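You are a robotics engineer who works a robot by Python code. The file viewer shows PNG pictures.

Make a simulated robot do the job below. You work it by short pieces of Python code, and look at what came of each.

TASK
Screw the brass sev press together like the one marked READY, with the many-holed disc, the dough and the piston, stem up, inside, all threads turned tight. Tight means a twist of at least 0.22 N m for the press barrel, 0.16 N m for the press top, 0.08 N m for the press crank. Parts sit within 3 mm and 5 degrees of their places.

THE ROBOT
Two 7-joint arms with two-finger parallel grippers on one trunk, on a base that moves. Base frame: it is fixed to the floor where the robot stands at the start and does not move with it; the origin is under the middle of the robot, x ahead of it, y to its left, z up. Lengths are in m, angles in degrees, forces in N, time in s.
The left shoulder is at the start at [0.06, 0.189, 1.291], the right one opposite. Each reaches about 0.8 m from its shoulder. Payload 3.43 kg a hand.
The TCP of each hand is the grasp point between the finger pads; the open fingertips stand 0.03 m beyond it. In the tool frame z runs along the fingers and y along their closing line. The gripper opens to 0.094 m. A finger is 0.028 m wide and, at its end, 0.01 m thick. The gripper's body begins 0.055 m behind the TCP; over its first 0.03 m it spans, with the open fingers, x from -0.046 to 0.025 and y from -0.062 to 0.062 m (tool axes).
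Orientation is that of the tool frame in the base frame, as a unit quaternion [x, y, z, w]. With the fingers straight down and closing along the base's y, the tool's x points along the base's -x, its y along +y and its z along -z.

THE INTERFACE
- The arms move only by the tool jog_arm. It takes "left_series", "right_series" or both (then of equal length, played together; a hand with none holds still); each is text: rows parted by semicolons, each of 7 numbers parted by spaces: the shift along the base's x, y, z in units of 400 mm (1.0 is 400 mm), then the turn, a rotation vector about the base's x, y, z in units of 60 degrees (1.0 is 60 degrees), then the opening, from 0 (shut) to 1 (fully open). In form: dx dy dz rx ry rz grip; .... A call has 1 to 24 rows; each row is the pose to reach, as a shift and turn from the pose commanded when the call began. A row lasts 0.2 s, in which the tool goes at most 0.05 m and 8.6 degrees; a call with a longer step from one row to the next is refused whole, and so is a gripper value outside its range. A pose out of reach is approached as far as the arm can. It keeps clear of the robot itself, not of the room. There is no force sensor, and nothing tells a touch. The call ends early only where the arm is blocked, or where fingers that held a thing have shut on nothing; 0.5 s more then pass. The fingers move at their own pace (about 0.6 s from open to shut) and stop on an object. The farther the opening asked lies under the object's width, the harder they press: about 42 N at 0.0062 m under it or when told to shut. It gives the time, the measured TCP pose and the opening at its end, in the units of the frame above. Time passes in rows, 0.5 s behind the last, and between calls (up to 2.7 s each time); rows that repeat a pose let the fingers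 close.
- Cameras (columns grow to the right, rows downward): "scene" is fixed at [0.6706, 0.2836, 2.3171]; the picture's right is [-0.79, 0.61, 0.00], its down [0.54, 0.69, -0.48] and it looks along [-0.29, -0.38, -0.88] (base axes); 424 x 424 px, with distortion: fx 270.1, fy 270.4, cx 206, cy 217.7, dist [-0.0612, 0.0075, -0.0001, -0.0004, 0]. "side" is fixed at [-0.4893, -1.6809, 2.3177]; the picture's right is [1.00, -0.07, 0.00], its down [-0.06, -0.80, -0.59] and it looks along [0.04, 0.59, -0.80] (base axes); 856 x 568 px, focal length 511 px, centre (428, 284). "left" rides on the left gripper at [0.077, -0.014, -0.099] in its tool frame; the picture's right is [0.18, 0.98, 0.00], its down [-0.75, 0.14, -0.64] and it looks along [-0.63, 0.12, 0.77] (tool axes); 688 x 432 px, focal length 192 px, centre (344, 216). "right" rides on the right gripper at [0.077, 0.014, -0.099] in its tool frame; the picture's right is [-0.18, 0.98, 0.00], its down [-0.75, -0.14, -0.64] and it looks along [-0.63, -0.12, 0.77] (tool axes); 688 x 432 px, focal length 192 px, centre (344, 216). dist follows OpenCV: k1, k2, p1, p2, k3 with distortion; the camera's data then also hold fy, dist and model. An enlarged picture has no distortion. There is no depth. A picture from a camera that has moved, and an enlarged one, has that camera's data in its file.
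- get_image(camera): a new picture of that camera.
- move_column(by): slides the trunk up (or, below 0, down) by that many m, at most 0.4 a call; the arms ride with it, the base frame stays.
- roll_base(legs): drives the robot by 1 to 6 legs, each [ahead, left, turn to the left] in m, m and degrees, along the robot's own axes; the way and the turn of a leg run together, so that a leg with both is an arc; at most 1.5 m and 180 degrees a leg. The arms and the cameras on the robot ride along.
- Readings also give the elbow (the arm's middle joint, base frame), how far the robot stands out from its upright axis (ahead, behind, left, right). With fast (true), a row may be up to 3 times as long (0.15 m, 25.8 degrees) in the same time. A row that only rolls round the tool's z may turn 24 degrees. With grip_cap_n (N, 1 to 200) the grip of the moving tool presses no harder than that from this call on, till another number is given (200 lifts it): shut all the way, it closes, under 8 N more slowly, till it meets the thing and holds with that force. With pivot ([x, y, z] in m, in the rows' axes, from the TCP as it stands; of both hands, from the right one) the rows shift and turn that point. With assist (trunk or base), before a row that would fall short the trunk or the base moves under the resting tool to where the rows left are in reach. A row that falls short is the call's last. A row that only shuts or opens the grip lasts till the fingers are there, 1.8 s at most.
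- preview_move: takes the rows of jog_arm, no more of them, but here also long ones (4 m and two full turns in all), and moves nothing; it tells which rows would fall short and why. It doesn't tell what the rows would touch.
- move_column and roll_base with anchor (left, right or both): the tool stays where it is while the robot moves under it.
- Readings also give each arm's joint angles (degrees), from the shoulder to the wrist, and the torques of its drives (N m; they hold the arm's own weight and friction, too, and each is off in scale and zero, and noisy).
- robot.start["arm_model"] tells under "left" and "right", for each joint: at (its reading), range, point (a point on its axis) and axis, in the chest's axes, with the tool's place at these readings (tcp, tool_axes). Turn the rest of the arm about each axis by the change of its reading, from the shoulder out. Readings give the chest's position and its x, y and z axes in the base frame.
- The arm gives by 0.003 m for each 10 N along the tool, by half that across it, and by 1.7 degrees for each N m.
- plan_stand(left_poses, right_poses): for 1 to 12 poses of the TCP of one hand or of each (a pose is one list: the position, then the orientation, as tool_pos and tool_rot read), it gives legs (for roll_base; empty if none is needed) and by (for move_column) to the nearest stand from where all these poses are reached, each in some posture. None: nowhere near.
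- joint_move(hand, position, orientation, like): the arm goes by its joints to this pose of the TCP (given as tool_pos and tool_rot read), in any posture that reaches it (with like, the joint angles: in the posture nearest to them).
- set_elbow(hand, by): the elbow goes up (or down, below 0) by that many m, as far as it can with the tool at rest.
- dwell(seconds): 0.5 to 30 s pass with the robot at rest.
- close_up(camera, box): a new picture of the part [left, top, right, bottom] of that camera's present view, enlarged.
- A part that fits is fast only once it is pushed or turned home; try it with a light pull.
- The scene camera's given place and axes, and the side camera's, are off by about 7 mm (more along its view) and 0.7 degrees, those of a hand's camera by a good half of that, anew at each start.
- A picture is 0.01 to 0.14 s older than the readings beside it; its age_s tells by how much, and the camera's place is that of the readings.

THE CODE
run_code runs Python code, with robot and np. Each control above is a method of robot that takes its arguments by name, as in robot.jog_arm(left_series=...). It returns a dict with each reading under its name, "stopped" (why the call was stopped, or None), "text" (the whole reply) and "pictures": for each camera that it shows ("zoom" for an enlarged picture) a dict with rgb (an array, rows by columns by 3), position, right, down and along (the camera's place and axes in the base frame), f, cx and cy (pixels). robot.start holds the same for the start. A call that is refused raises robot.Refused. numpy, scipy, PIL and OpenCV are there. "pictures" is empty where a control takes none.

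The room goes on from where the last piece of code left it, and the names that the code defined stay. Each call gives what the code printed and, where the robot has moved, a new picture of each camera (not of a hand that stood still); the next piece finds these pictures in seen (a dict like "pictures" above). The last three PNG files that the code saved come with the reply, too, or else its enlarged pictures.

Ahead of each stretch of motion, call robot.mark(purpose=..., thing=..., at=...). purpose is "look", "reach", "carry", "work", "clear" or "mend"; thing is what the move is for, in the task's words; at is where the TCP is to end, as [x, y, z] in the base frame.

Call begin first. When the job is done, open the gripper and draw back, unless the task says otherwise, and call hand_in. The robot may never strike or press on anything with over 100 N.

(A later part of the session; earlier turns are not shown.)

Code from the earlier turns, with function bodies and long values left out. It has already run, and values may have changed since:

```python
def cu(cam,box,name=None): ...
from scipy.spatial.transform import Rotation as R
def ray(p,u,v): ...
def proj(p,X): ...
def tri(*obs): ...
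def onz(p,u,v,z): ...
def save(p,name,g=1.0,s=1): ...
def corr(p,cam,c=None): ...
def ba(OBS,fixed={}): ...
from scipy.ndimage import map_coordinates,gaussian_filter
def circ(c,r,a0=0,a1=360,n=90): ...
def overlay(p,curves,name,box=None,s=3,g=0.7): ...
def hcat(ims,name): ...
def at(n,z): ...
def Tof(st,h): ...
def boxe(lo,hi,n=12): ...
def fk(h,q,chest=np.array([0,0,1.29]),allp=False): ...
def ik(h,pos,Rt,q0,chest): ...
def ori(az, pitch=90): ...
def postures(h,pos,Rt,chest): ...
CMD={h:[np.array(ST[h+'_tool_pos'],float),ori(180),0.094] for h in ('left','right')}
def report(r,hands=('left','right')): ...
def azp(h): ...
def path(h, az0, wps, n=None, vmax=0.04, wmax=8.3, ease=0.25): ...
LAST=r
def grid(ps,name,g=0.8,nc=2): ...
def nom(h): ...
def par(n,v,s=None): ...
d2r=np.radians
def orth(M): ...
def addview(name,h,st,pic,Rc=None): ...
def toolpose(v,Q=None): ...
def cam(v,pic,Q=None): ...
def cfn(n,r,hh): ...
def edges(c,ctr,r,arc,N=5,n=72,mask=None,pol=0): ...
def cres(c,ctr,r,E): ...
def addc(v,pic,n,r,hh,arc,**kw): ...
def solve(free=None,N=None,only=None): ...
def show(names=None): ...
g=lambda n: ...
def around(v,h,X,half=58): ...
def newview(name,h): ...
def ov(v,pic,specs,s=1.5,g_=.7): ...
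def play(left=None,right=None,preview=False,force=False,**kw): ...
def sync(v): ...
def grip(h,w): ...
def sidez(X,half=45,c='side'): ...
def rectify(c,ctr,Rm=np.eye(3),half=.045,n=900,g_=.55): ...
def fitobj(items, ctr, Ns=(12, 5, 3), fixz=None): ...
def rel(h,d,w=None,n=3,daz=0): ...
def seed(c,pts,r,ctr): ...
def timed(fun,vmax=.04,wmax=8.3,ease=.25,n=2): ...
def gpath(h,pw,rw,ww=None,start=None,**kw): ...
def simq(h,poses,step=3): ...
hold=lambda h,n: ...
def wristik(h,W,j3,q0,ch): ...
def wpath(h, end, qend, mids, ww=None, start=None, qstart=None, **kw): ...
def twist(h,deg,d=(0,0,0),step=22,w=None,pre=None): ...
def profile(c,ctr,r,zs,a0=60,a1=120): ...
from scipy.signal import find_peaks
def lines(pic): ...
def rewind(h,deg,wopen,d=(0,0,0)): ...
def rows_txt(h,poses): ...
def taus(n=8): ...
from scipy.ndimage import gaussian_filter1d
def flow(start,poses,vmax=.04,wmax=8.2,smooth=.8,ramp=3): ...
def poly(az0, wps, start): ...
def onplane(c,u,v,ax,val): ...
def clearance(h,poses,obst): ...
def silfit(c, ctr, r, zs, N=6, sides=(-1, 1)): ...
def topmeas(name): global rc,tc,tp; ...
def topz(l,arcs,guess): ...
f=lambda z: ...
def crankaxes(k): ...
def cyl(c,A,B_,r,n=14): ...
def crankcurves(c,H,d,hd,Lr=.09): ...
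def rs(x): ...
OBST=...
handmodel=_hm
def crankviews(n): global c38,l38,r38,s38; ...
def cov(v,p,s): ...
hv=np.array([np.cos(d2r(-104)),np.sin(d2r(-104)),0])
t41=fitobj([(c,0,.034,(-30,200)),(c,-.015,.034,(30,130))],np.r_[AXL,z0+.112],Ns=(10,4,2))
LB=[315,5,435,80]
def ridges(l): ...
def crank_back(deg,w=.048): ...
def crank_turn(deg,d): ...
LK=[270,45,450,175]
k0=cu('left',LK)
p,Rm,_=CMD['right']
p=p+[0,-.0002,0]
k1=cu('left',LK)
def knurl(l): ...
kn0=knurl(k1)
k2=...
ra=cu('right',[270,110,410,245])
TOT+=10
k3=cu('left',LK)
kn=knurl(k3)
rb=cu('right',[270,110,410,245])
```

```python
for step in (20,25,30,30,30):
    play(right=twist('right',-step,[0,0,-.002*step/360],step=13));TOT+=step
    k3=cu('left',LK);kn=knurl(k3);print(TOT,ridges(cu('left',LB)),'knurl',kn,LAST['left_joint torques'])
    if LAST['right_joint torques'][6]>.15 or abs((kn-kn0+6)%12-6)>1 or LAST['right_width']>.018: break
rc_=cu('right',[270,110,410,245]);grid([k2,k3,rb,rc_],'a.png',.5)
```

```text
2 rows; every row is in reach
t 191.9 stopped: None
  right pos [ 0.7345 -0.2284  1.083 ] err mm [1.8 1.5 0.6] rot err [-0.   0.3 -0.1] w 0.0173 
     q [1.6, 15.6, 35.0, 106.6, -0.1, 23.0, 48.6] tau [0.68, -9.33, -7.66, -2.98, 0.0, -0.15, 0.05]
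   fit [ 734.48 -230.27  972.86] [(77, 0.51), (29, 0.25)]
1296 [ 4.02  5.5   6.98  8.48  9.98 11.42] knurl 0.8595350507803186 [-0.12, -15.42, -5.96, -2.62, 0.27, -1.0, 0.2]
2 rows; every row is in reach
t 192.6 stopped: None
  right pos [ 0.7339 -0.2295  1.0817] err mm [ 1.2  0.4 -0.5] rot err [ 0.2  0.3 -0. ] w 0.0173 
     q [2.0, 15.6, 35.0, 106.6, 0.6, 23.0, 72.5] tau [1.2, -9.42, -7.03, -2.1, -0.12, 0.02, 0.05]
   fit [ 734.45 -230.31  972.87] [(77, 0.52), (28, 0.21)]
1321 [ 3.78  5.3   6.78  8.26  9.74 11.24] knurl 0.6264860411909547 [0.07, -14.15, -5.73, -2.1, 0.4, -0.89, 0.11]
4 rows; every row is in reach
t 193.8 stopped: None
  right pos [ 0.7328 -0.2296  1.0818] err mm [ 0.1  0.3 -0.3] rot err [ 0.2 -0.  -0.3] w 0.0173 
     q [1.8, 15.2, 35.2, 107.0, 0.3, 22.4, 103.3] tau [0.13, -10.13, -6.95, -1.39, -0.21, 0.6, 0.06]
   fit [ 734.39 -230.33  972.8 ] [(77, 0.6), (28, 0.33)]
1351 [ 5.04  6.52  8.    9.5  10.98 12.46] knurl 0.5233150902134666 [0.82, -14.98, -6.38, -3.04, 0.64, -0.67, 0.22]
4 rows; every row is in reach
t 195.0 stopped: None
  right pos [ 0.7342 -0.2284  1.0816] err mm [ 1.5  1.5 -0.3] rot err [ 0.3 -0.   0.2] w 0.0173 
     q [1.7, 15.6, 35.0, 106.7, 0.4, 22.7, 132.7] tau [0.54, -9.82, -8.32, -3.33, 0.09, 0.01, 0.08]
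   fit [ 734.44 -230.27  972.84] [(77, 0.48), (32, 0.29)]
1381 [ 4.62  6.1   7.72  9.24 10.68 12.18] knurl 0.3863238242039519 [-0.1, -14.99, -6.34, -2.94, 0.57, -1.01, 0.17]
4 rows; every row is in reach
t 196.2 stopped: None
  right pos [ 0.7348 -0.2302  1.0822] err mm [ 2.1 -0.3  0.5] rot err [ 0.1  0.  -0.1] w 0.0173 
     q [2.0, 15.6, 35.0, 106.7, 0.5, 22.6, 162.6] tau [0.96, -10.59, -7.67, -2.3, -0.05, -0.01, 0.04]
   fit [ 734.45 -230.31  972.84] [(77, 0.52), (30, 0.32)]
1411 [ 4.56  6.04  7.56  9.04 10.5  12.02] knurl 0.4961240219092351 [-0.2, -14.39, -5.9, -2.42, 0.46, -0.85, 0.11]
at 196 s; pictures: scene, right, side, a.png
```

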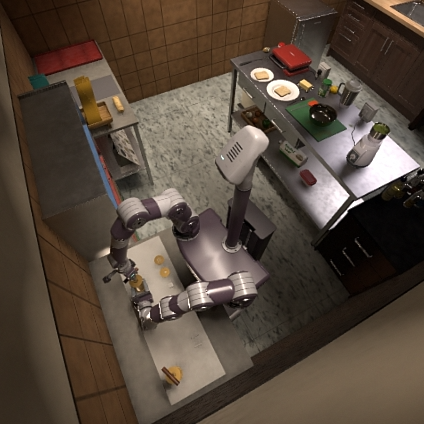

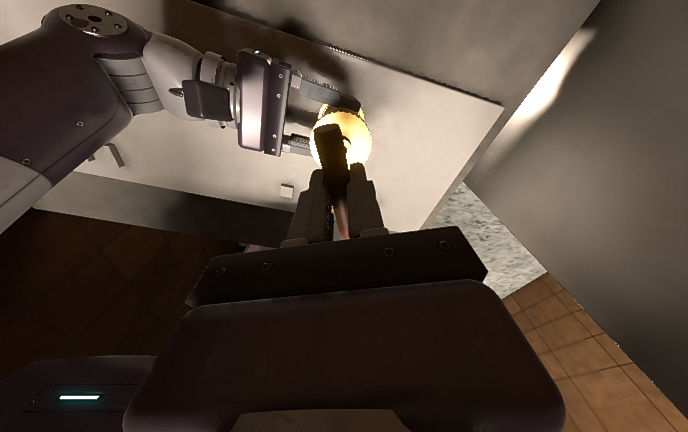

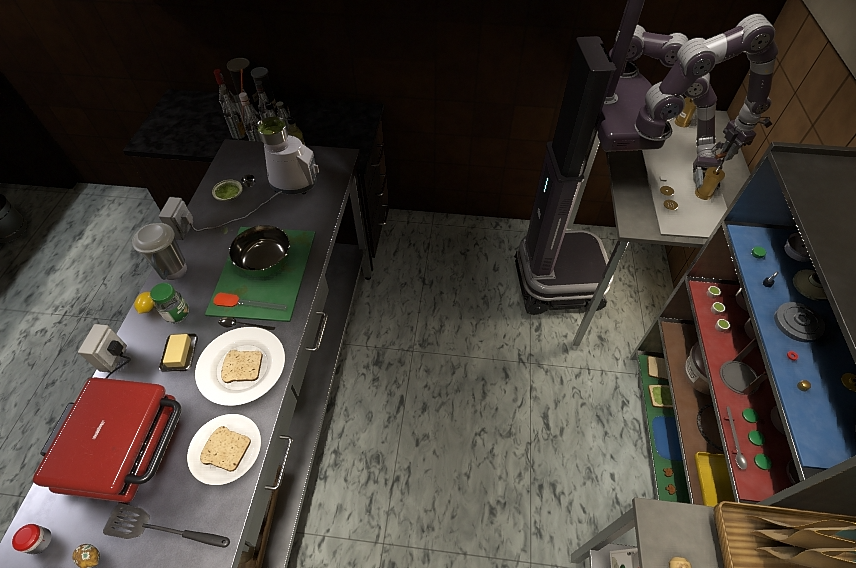

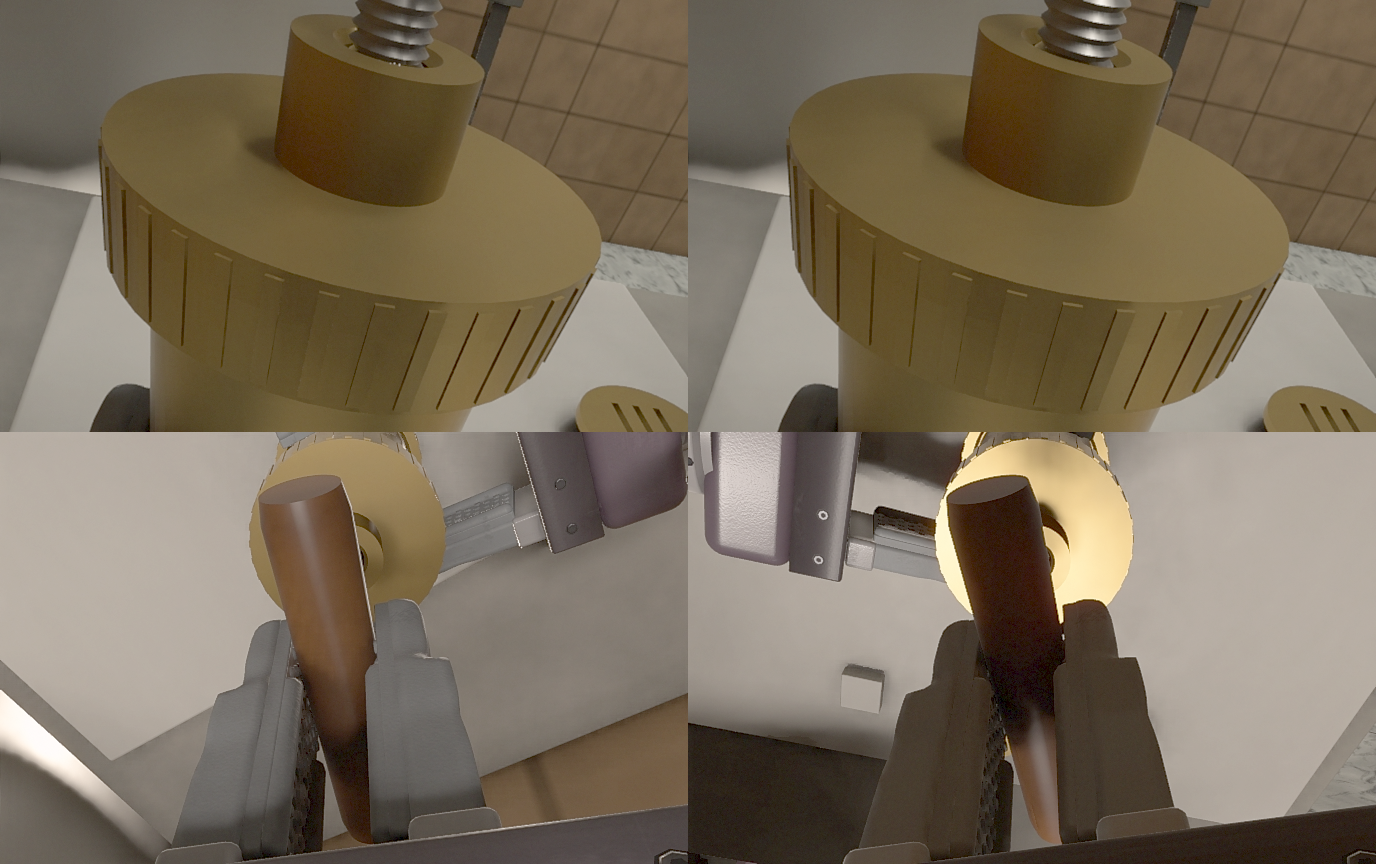

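```python
print(CMD['right'][0],CMD['right'][2],azp('right'),TOT)
print(LAST['text'][:2500])
```

```text
[ 0.7327 -0.2299  1.0817] 0.0 (np.float64(15.000000000000012), np.float64(90.0)) 1411
time: 196.2
left_tool_pos: [0.7381, -0.2112, 0.9133]
left_tool_rot: [-0.479, 0.611, -0.387, -0.497]
left_width: 0.0556
left_joint angles: [-25.0, 88.5, 30.5, 38.8, -84.3, -74.8, -157.3]
left_joint torques: [-0.2, -14.39, -5.9, -2.42, 0.46, -0.85, 0.11]
left_elbow: [0.6632, 0.0378, 1.1971]
right_tool_pos: [0.7348, -0.2302, 1.0822]
right_tool_rot: [0.992, 0.13, 0.0, -0.001]
right_width: 0.0173
right_joint angles: [2.0, 15.6, 35.0, 106.7, 0.5, 22.6, 162.6]
right_joint torques: [0.96, -10.59, -7.67, -2.3, -0.05, -0.01, 0.04]
right_elbow: [0.595, -0.2262, 1.5235]
right joints allow a turn about the tool's z of: [10.0, -330.0]
trunk travel left (down, up): [-0.867, 0.123]
robot x, y, heading: [0.3457, -0.0295, -0.2]
stands out: [0.492, 0.247, 0.275, 0.257]
chest position: [0.3508, -0.0294, 1.2974]
chest axes: [[1.0, 0.0001, -0.0017], [-0.0001, 1.0, 0.0006], [0.0017, -0.0006, 1.0]]
at 196 s; pictures: none, as the robot has not moved
```

```python
robot.mark(purpose='work',thing='press crank',at=[0.7345,-0.2295,1.0815])
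seq=crank_back(180,w=.044)
r=play(right=seq,quiet=True)
r=play(right=crank_turn(22,[0,0,0]),quiet=True,grip_cap_n=10)
TOT+=22
print(TOT,r['right_tool_pos'],r['right_width'],r['right_joint angles'],r['right_joint torques'],r['left_joint torques'])
print(ridges(cu('left',LB)),knurl(cu('left',LK)),kn0)
```

```text
14 rows; every row is in reach
3 rows; every row is in reach
1433 [0.7316, -0.2294, 1.0822] 0.0176 [1.7, 15.5, 35.1, 106.7, -0.3, 22.8, 5.4] [0.18, -9.51, -7.75, -3.16, -0.02, -0.3, 0.1] [-0.24, -14.33, -6.16, -2.82, 0.32, -1.1, 0.05]
   fit [ 734.43 -230.47  972.91] [(77, 0.61), (30, 0.27)]
[ 4.44  5.92  7.44  8.94 10.38 11.84] 0.6344275549526912 0.41085779481936463
at 203 s; pictures: scene, right, side, 428_zoom.png, 429_zoom.png
```

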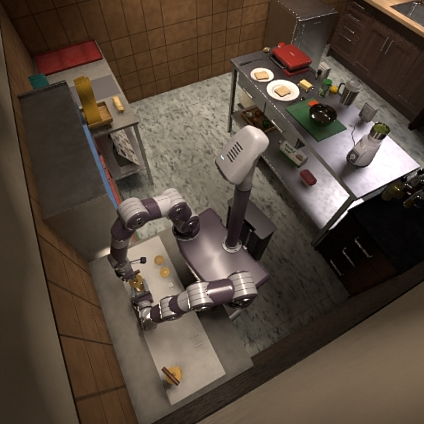

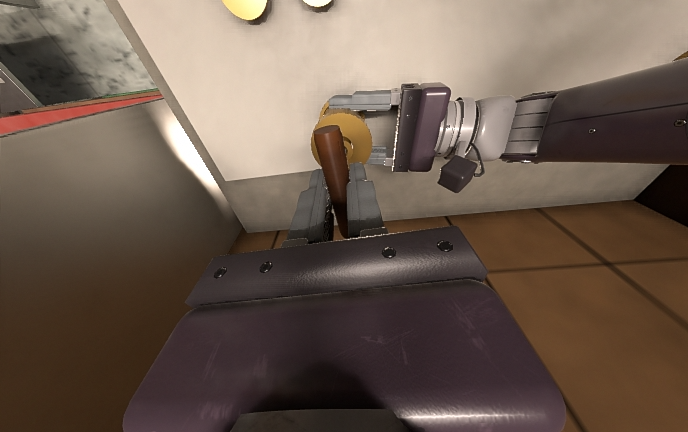

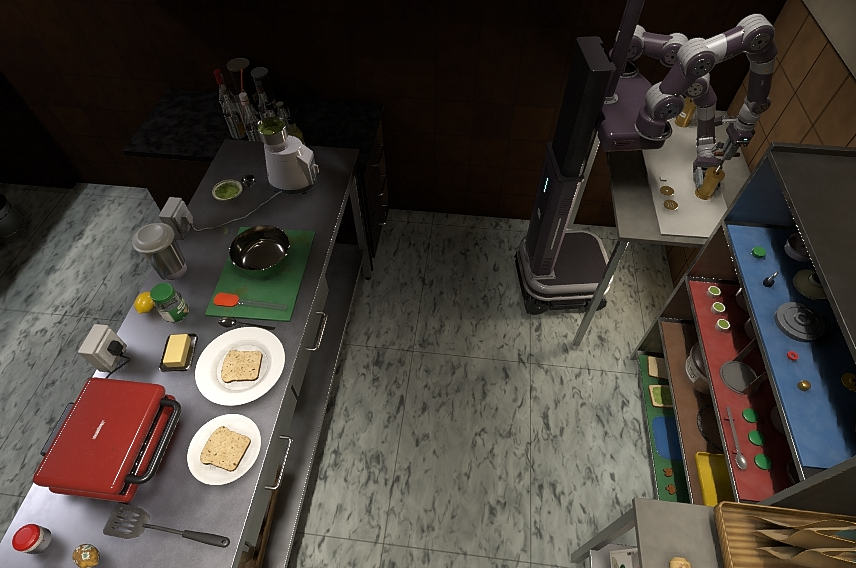

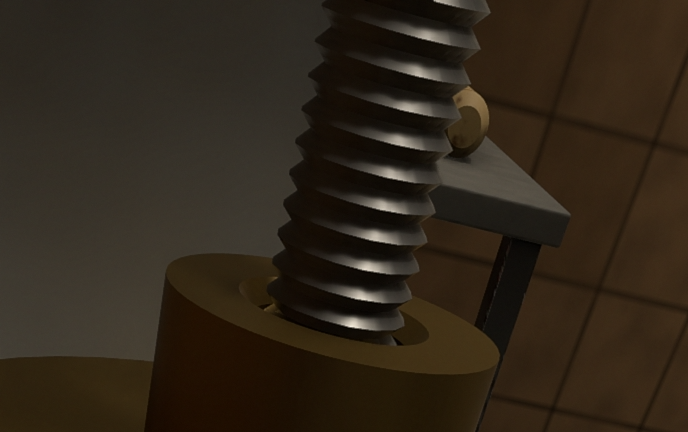

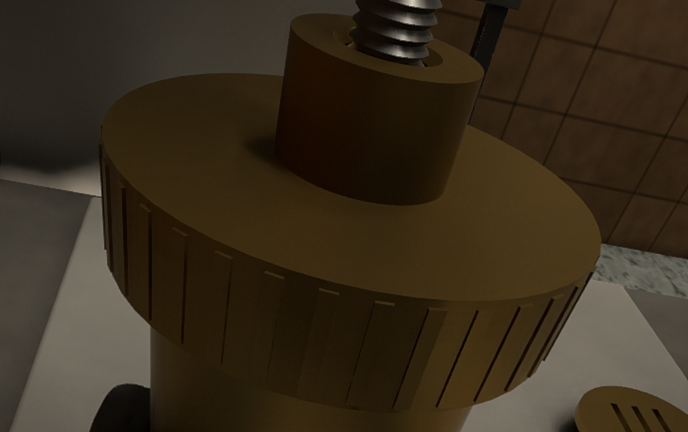

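```python
robot.mark(purpose='work',thing='press crank',at=[0.7345,-0.2295,1.0812])
for i in range(4):
    r=play(right=twist('right',-8,[0,0,-.003*8/360]),quiet=True)
    TOT+=8
    tq=r['right_joint torques'][6]
    print(TOT,r['right_tool_pos'],r['right_width'],r['right_joint angles'][6],r['right_joint torques'],r['left_width'],r['left_joint torques'])
    k=knurl(cu('left',LK));print(ridges(cu('left',LB)),k)
    if tq>=0.2 or r['right_width']>0.0185: break
```

```text
1 rows; every row is in reach
1441 [0.7332, -0.2296, 1.0822] 0.0176 13.3 [0.77, -9.39, -7.9, -3.3, 0.05, -0.32, 0.2] 0.0556 [-0.43, -14.74, -5.48, -1.9, 0.2, -1.09, 0.07]
   fit [ 734.43 -230.44  972.89] [(77, 0.6), (30, 0.24)]
[ 4.36  5.86  7.38  8.84 10.32 11.78] 0.4814433625549364
at 203 s; pictures: scene, right, side, 433_zoom.png, 434_zoom.png
```

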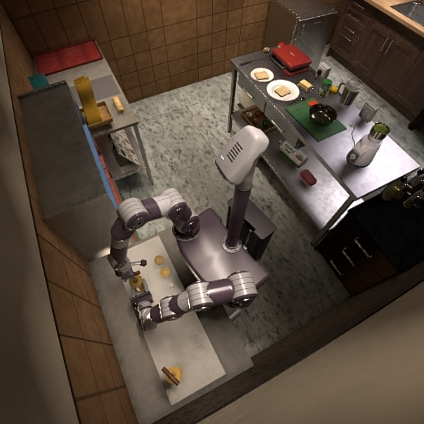

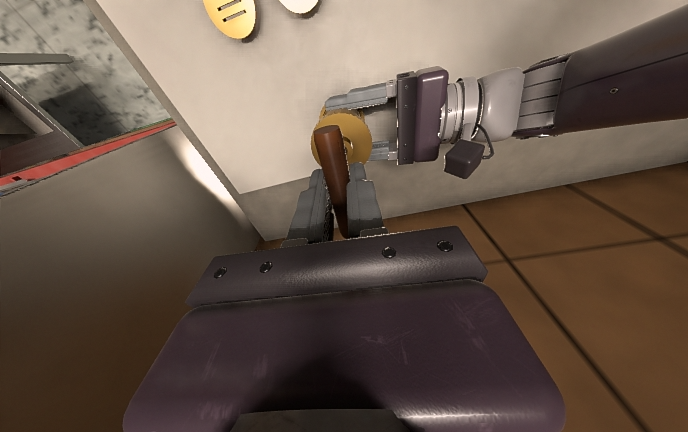

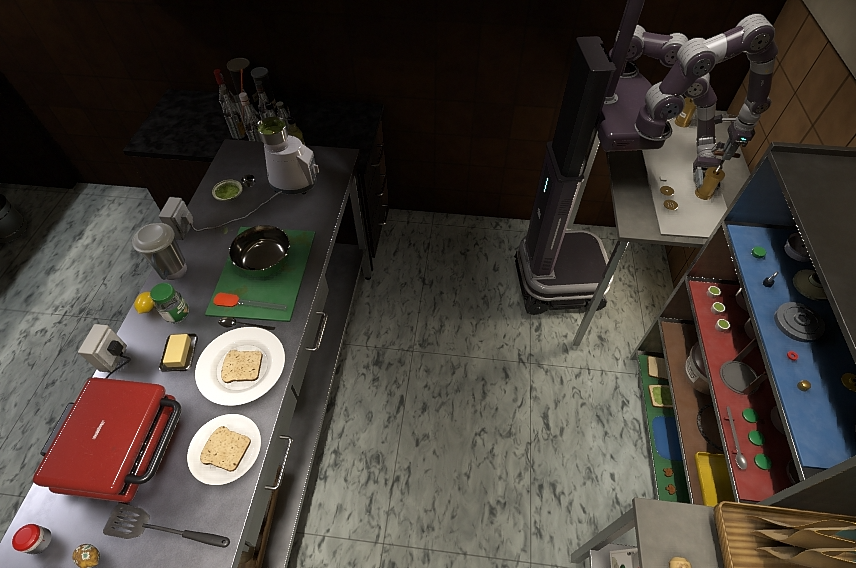

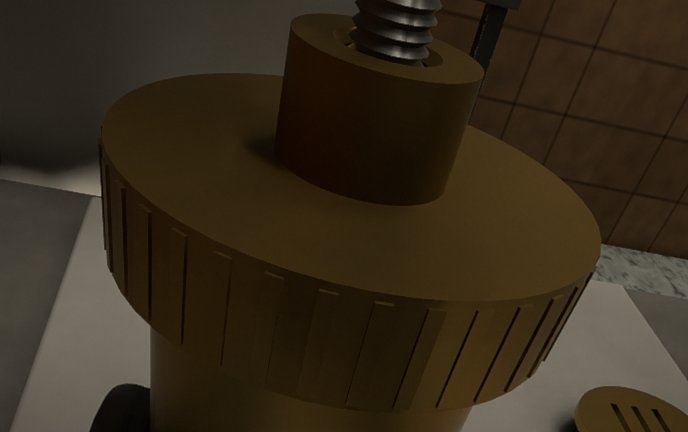

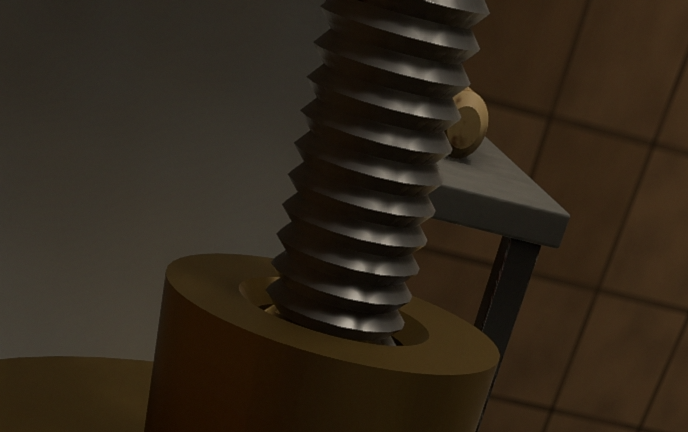

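```python
r=play(right=twist('right',-6,[0,0,-.003*6/360]),quiet=True)
TOT+=6
print(TOT,r['right_tool_pos'],r['right_width'],r['right_joint angles'][6],r['right_joint torques'],r['left_width'],r['left_joint torques'])
k=knurl(cu('left',LK));print(ridges(cu('left',LB)),k)
for i in range(4):
    g=robot.get_image(camera='right');print(g.get('right_joint torques'))
```

```text
1 rows; every row is in reach
1447 [0.7347, -0.2284, 1.0821] 0.018 18.5 [1.71, -9.58, -7.18, -2.31, 0.18, -0.08, 0.31] 0.0555 [-0.72, -14.08, -4.87, -1.22, -0.28, -1.42, 0.13]
   fit [ 734.56 -229.68  972.69] [(76, 0.74), (32, 0.41)]
[ 4.1   5.62  7.14  8.66 10.08 11.54] -4.5913802949981415
None
None
None
None
at 204 s; pictures: scene, right, side, 438_zoom.png, 439_zoom.png
```

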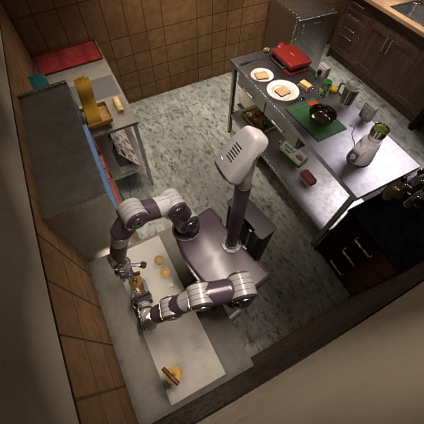

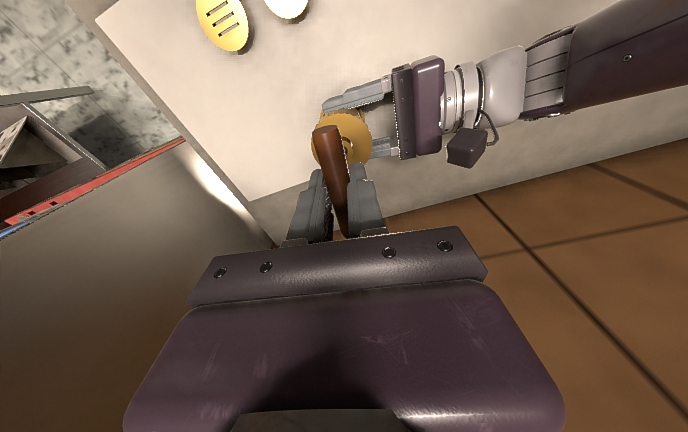

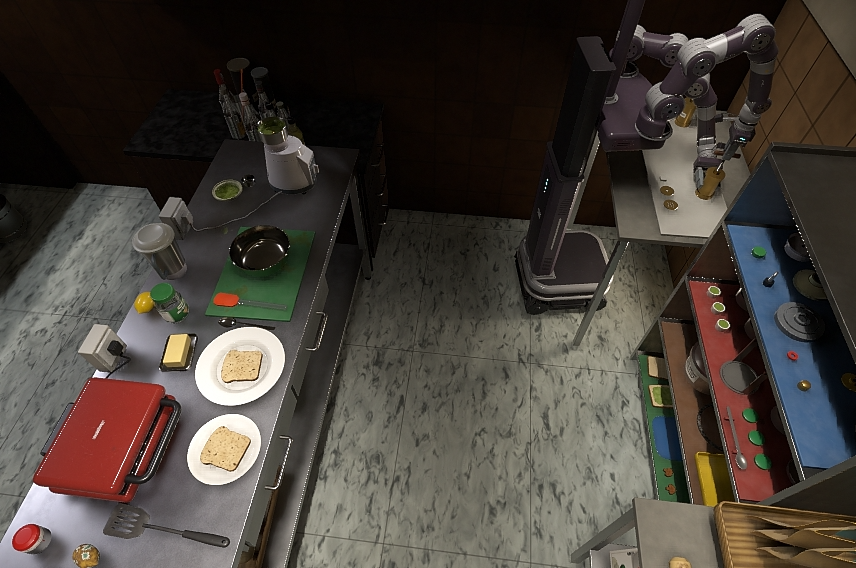

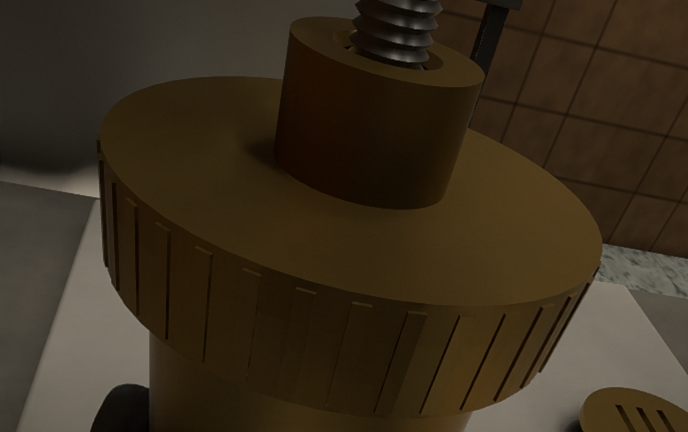

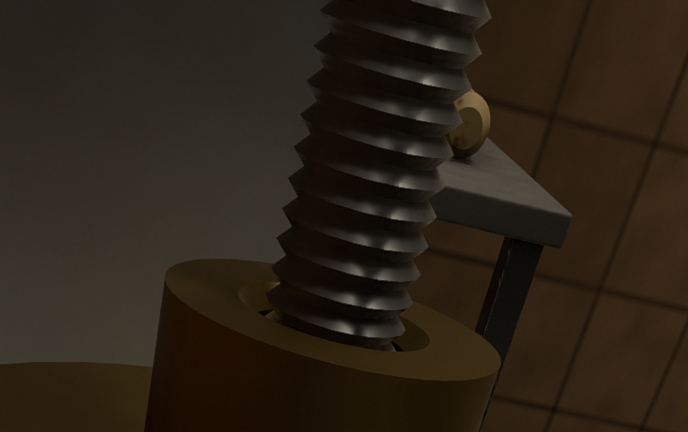

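```python
print(OBST if not hasattr(OBST,'shape') else OBST.shape); print(hv)
pL,RL,_=CMD['left'];pR,RR,_=CMD['right']
for back,up in [(0,0),(.03,.006),(.06,.013),(.08,.03),(.09,.06),(.10,.08),(.10,.03)]:
    q=pL-hv*back+[0,0,up]
    print(back,up,q,clearance('left',[(q,RL,.086)],OBST))
p=cu('scene',[100,220,260,420]);save(p,'sc.png',0.8,1)
```

```text
[(array([ 0.7348, -0.2306]), 0.028, 0.8603684961248401, 0.9671684961248401), (array([ 0.7348, -0.2306]), 0.035, 0.8603684961248401, 0.8783684961248401), (array([ 0.7348, -0.2306]), 0.035, 0.9573684961248401, 0.9723684961248401), (array([ 0.7348, -0.2306]), 0.012, 0.8603684961248401, 0.9853684961248401), (array([0.8186, 0.2367]), 0.046, 0.8603684961248401, 1.07236849612484)]
[-0.2419 -0.9703  0.    ]
0 0 [ 0.7393 -0.2114  0.9134] [14]
0.03 0.006 [ 0.7466 -0.1823  0.9194] [18]
0.06 0.013 [ 0.7538 -0.1532  0.9264] [33]
0.08 0.03 [ 0.7587 -0.1338  0.9434] [45]
0.09 0.06 [ 0.7611 -0.1241  0.9734] [54]
0.1 0.08 [ 0.7635 -0.1143  0.9934] [66]
0.1 0.03 [ 0.7635 -0.1143  0.9434] [50]
at 204 s; pictures: sc.png
```

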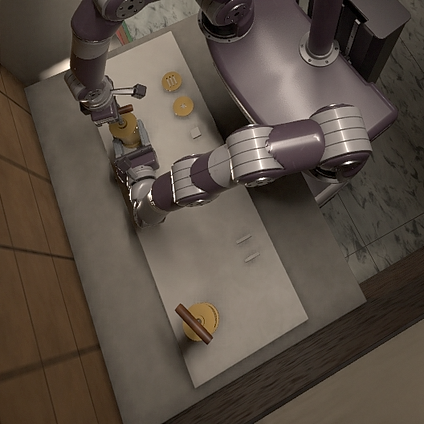

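```python
am=robot.start['arm_model']['left'];print(am)
hm=np.vstack(handmodel('left',.086));print(hm.min(0),hm.max(0))
for back,up in [(0,0),(.06,.013),(.08,.03),(.09,.06),(.10,.08),(.10,.03)]:
    q=pL-hv*back+[0,0,up]
    print(back,up,clearance('left',[(q,RL,.086)],[(OBST[-1][0],.06,-5,1.075)]), np.min(np.linalg.norm((hm@RL.T+q)[:,:2]-OBST[-1][0],axis=1)))
```

```text
{'at': [34.25, 16.97, 20.45, 106.6, 0.0, 35.97, -34.25], 'range': [[-129.0, 129.0], [-18.0, 155.0], [-26.0, 95.0], [2.0, 147.0], [-164.0, 164.0], [-115.0, 55.0], [-172.0, 172.0]], 'point': [[0.0588, 0.1881, -0.0994], [0.0587, 0.188, 0.0006], [0.0969, 0.214, 0.1525], [0.1993, 0.2837, 0.2577], [0.2646, 0.3281, 0.2081], [0.354, 0.389, 0.0594], [0.3541, 0.3891, -0.0106]], 'axis': [[-0.001, -0.0006, 1.0], [-0.5628, 0.8266, 0.0], [-0.5628, 0.8266, 0.0], [-0.5628, 0.8266, 0.0], [-0.4864, -0.3312, 0.8085], [-0.5628, 0.8266, 0.0], [-0.0011, -0.0008, 1.0]], 'slides': [False, False, False, False, False, False, False], 'tcp': [0.3542, 0.3892, -0.1456], 'tool_axes': [[-1.0, 0.0001, -0.0011], [0.0001, 1.0, 0.0008], [0.0011, 0.0008, -1.0]]}
[-0.046 -0.058 -0.16 ] [0.1041 0.058  0.03  ]
0 0 [20] 0.29107430165422765
0.06 0.013 [33] 0.23124251686584724
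0.08 0.03 [50] 0.21130761418614366
0.09 0.06 [80] 0.20134500469675026
0.1 0.08 [100] 0.19138629527640852
0.1 0.03 [50] 0.19138629527640852
at 204 s; pictures: none, as the robot has not moved
```

```python
robot.mark(purpose='clear',thing='sev press',at=[float(x) for x in pR+[-.02,0,.11]])
Rs=[(pR,RR,.048)]+[(pR+np.array(d),RR,.048) for d in ([0,0,.008],[0,0,.025],[0,0,.048],[-.006,0,.072],[-.013,0,.093],[-.018,0,.105],[-.02,0,.11])]
Ls=[(pL,RL,0.0),(pL,RL,.086),(pL-hv*.004,RL,.086)]+[(pL-hv*b+[0,0,u],RL,.086) for b,u in [(.018,.003),(.042,.009),(.066,.018),(.084,.032),(.09,.04)]]
print(len(Rs),len(Ls),CMD['left'][2])
r=play(left=Ls,right=Rs)
print(r['text'][:600])
p=cu('scene',[100,220,260,420]);save(p,'sc.png',0.8,2)
p=sidez(np.array([0.7345,-0.229,0.96]),45);save(p,'sd.png',0.7,1)
```

```text
8 8 0.0
8 rows; every row is in reach
t 206.1 stopped: None
  left pos [ 0.7596 -0.1231  0.9531] err mm [-1.5  1.  -0.3] rot err [0.2 0.2 0. ] w 0.0865 
     q [-12.4, 76.0, 37.1, 48.0, -95.6, -79.3, -160.5] tau [-0.7, -14.78, -6.25, -2.54, 0.3, -1.09, 0.07]
  right pos [ 0.7135 -0.2297  1.1919] err mm [0.8 0.2 0.6] rot err [-0.1  0.2  0.1] w 0.0477 
     q [2.0, 0.2, 26.6, 113.2, 0.0, 40.1, 18.9] tau [0.04, -7.41, -7.84, -4.2, -0.04, 0.11, 0.08]
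time: 206.1
left_tool_pos: [0.7596, -0.1231, 0.9531]
left_tool_rot: [-0.48, 0.612, -0.386, -0.496]
left_width: 0.0865
left_joint angles: [-12.4, 76.0, 37.1, 48.0, -95.6, -79.3, -160.5]
left_joint torques: [-0.7, -14.78, -6.25, -2.54, 0.3, -1.09, 0.07]
left_elbow: [0.6873, 0.0985, 1.2434]
right_tool_pos: [0.7135, -0.2297, 1.1919]
right_tool_rot: [0.181, 0.983, -0.001, -0.002]
right_width: 0.0477
right_joint angles: [2.0, 0.2, 26.6, 113.2, 0.0, 40.1, 18.9]
right_joint torques: [0.04, -7.41, -7.84, -4.2, -0.04, 0.11, 0.08]
right_elbow: [0.5115, -0.2229, 1.5798]
left joints allow a turn about the
at 206 s; pictures: scene, right, left, side, sc.png, sd.png
```

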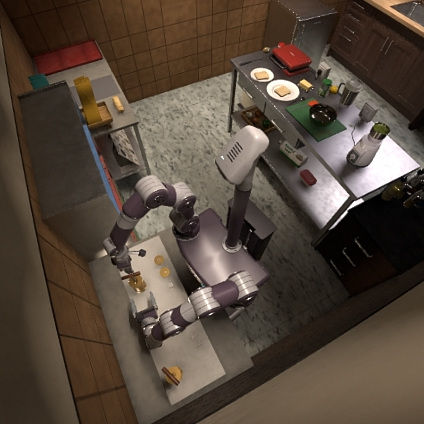

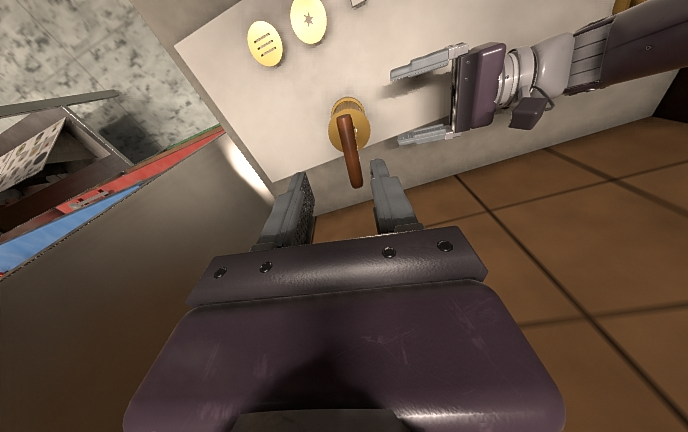

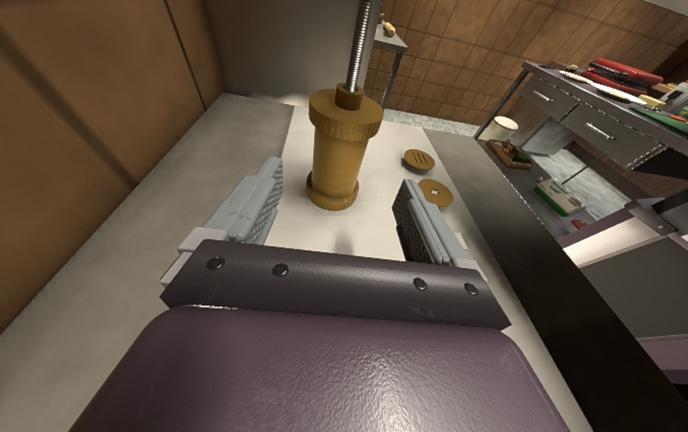

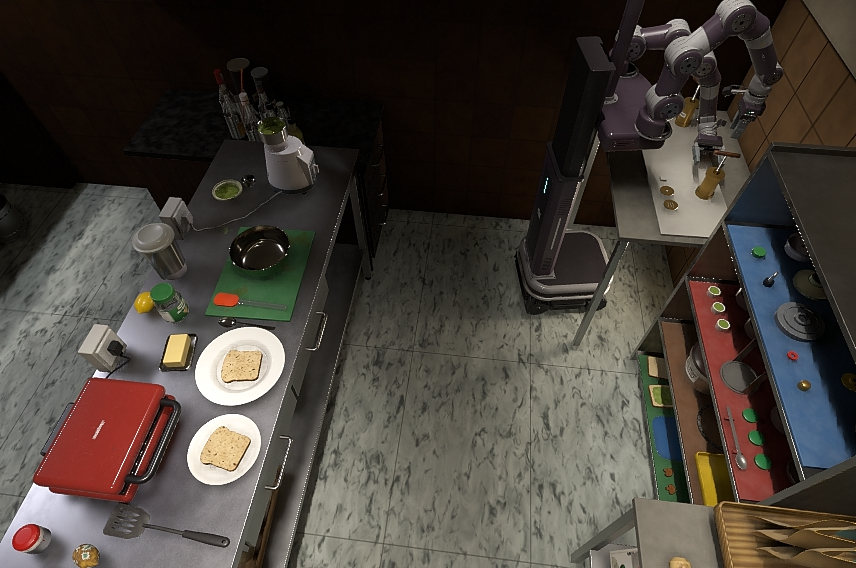

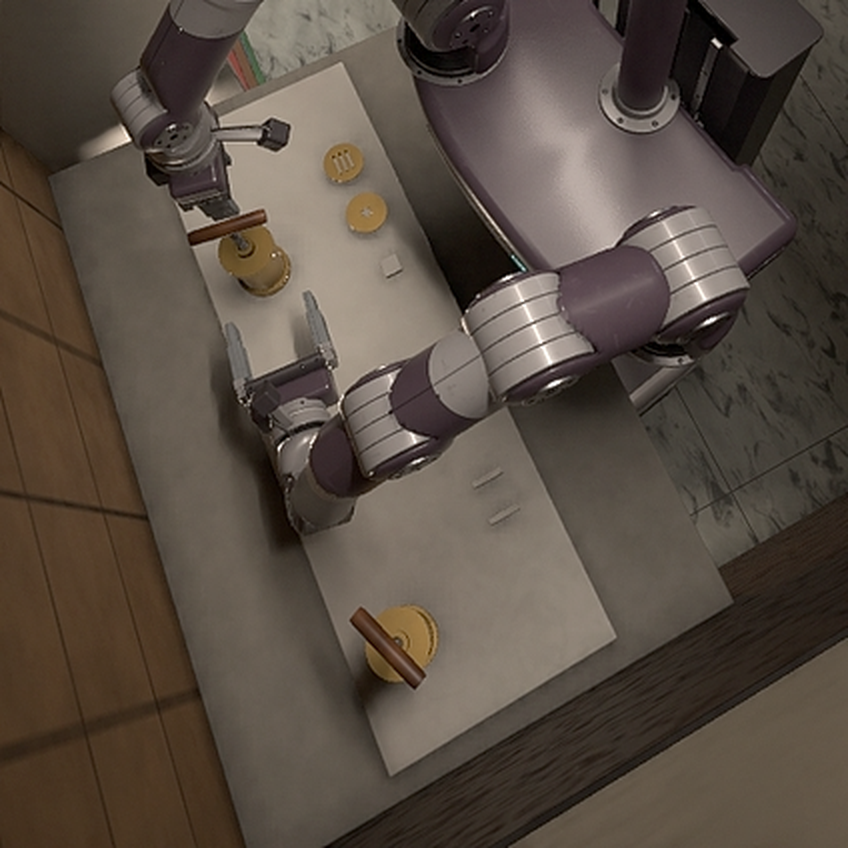

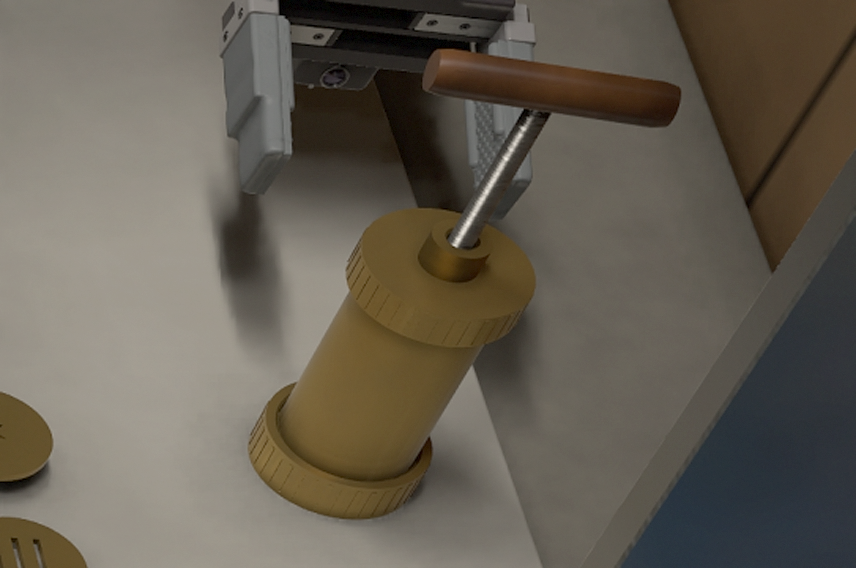

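```python
from PIL import Image
p=sidez(np.array([0.819,0.237,0.96]),36);save(p,'rd.png',0.7,1)
a=robot.start['pictures']['scene']['rgb'];b=robot.get_image(camera='scene')['pictures']['scene']['rgb']
im=np.hstack([a[220:420,100:260],b[220:420,100:260]])
Image.fromarray(im).resize((im.shape[1]*4,im.shape[0]*4),Image.BICUBIC).save('cmp.png')
p=cu('left',[250,0,450,220]);save(p,'lf.png',0.7,1)
```

```text
at 206 s; pictures: rd.png, cmp.png, lf.png
```

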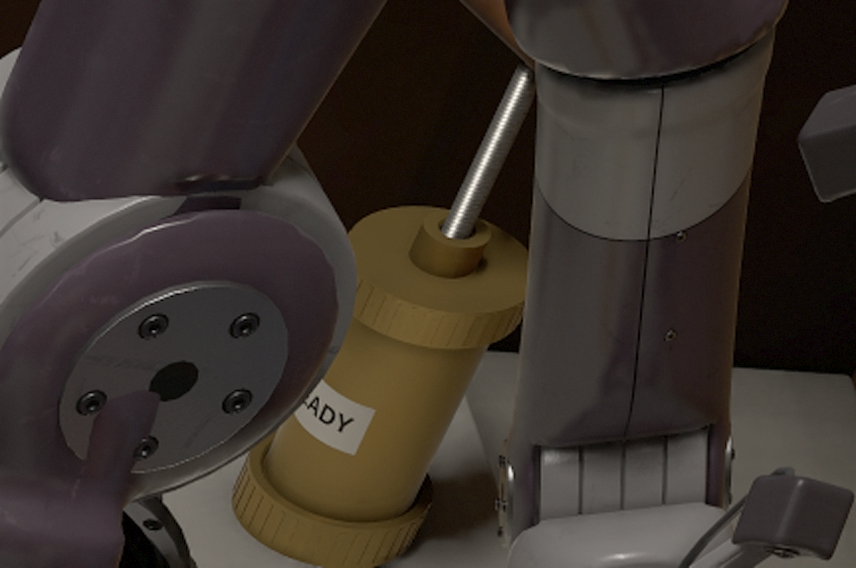

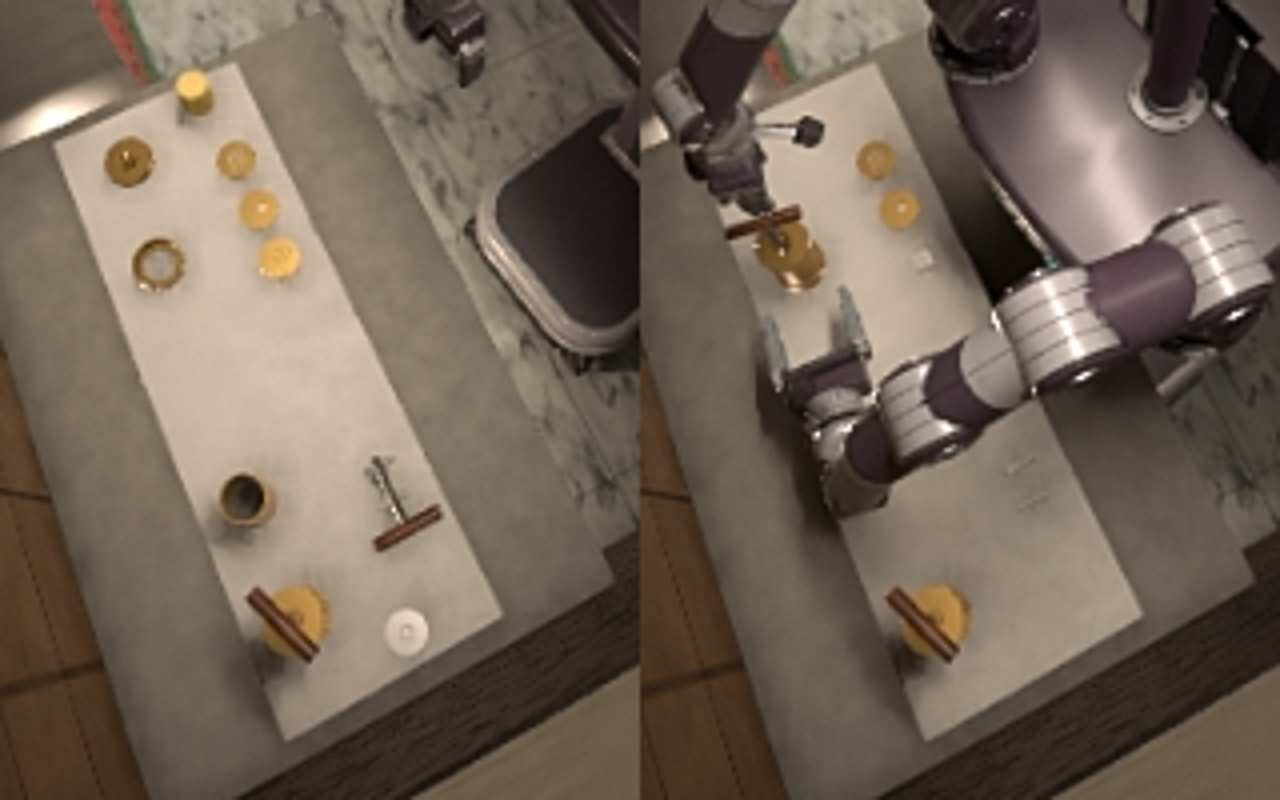

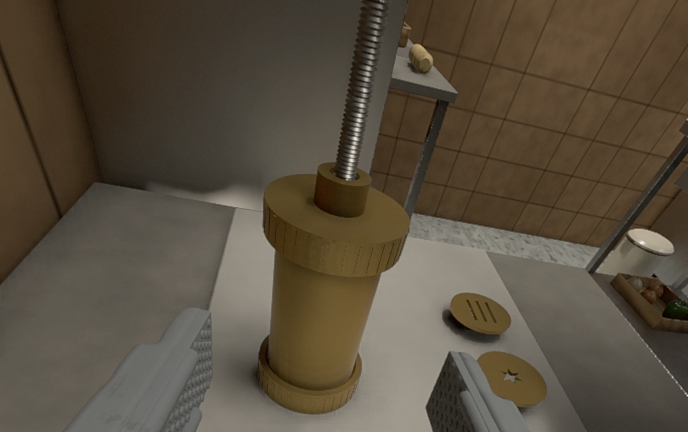

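Request:
hand_in()

```text
Handed in.
```

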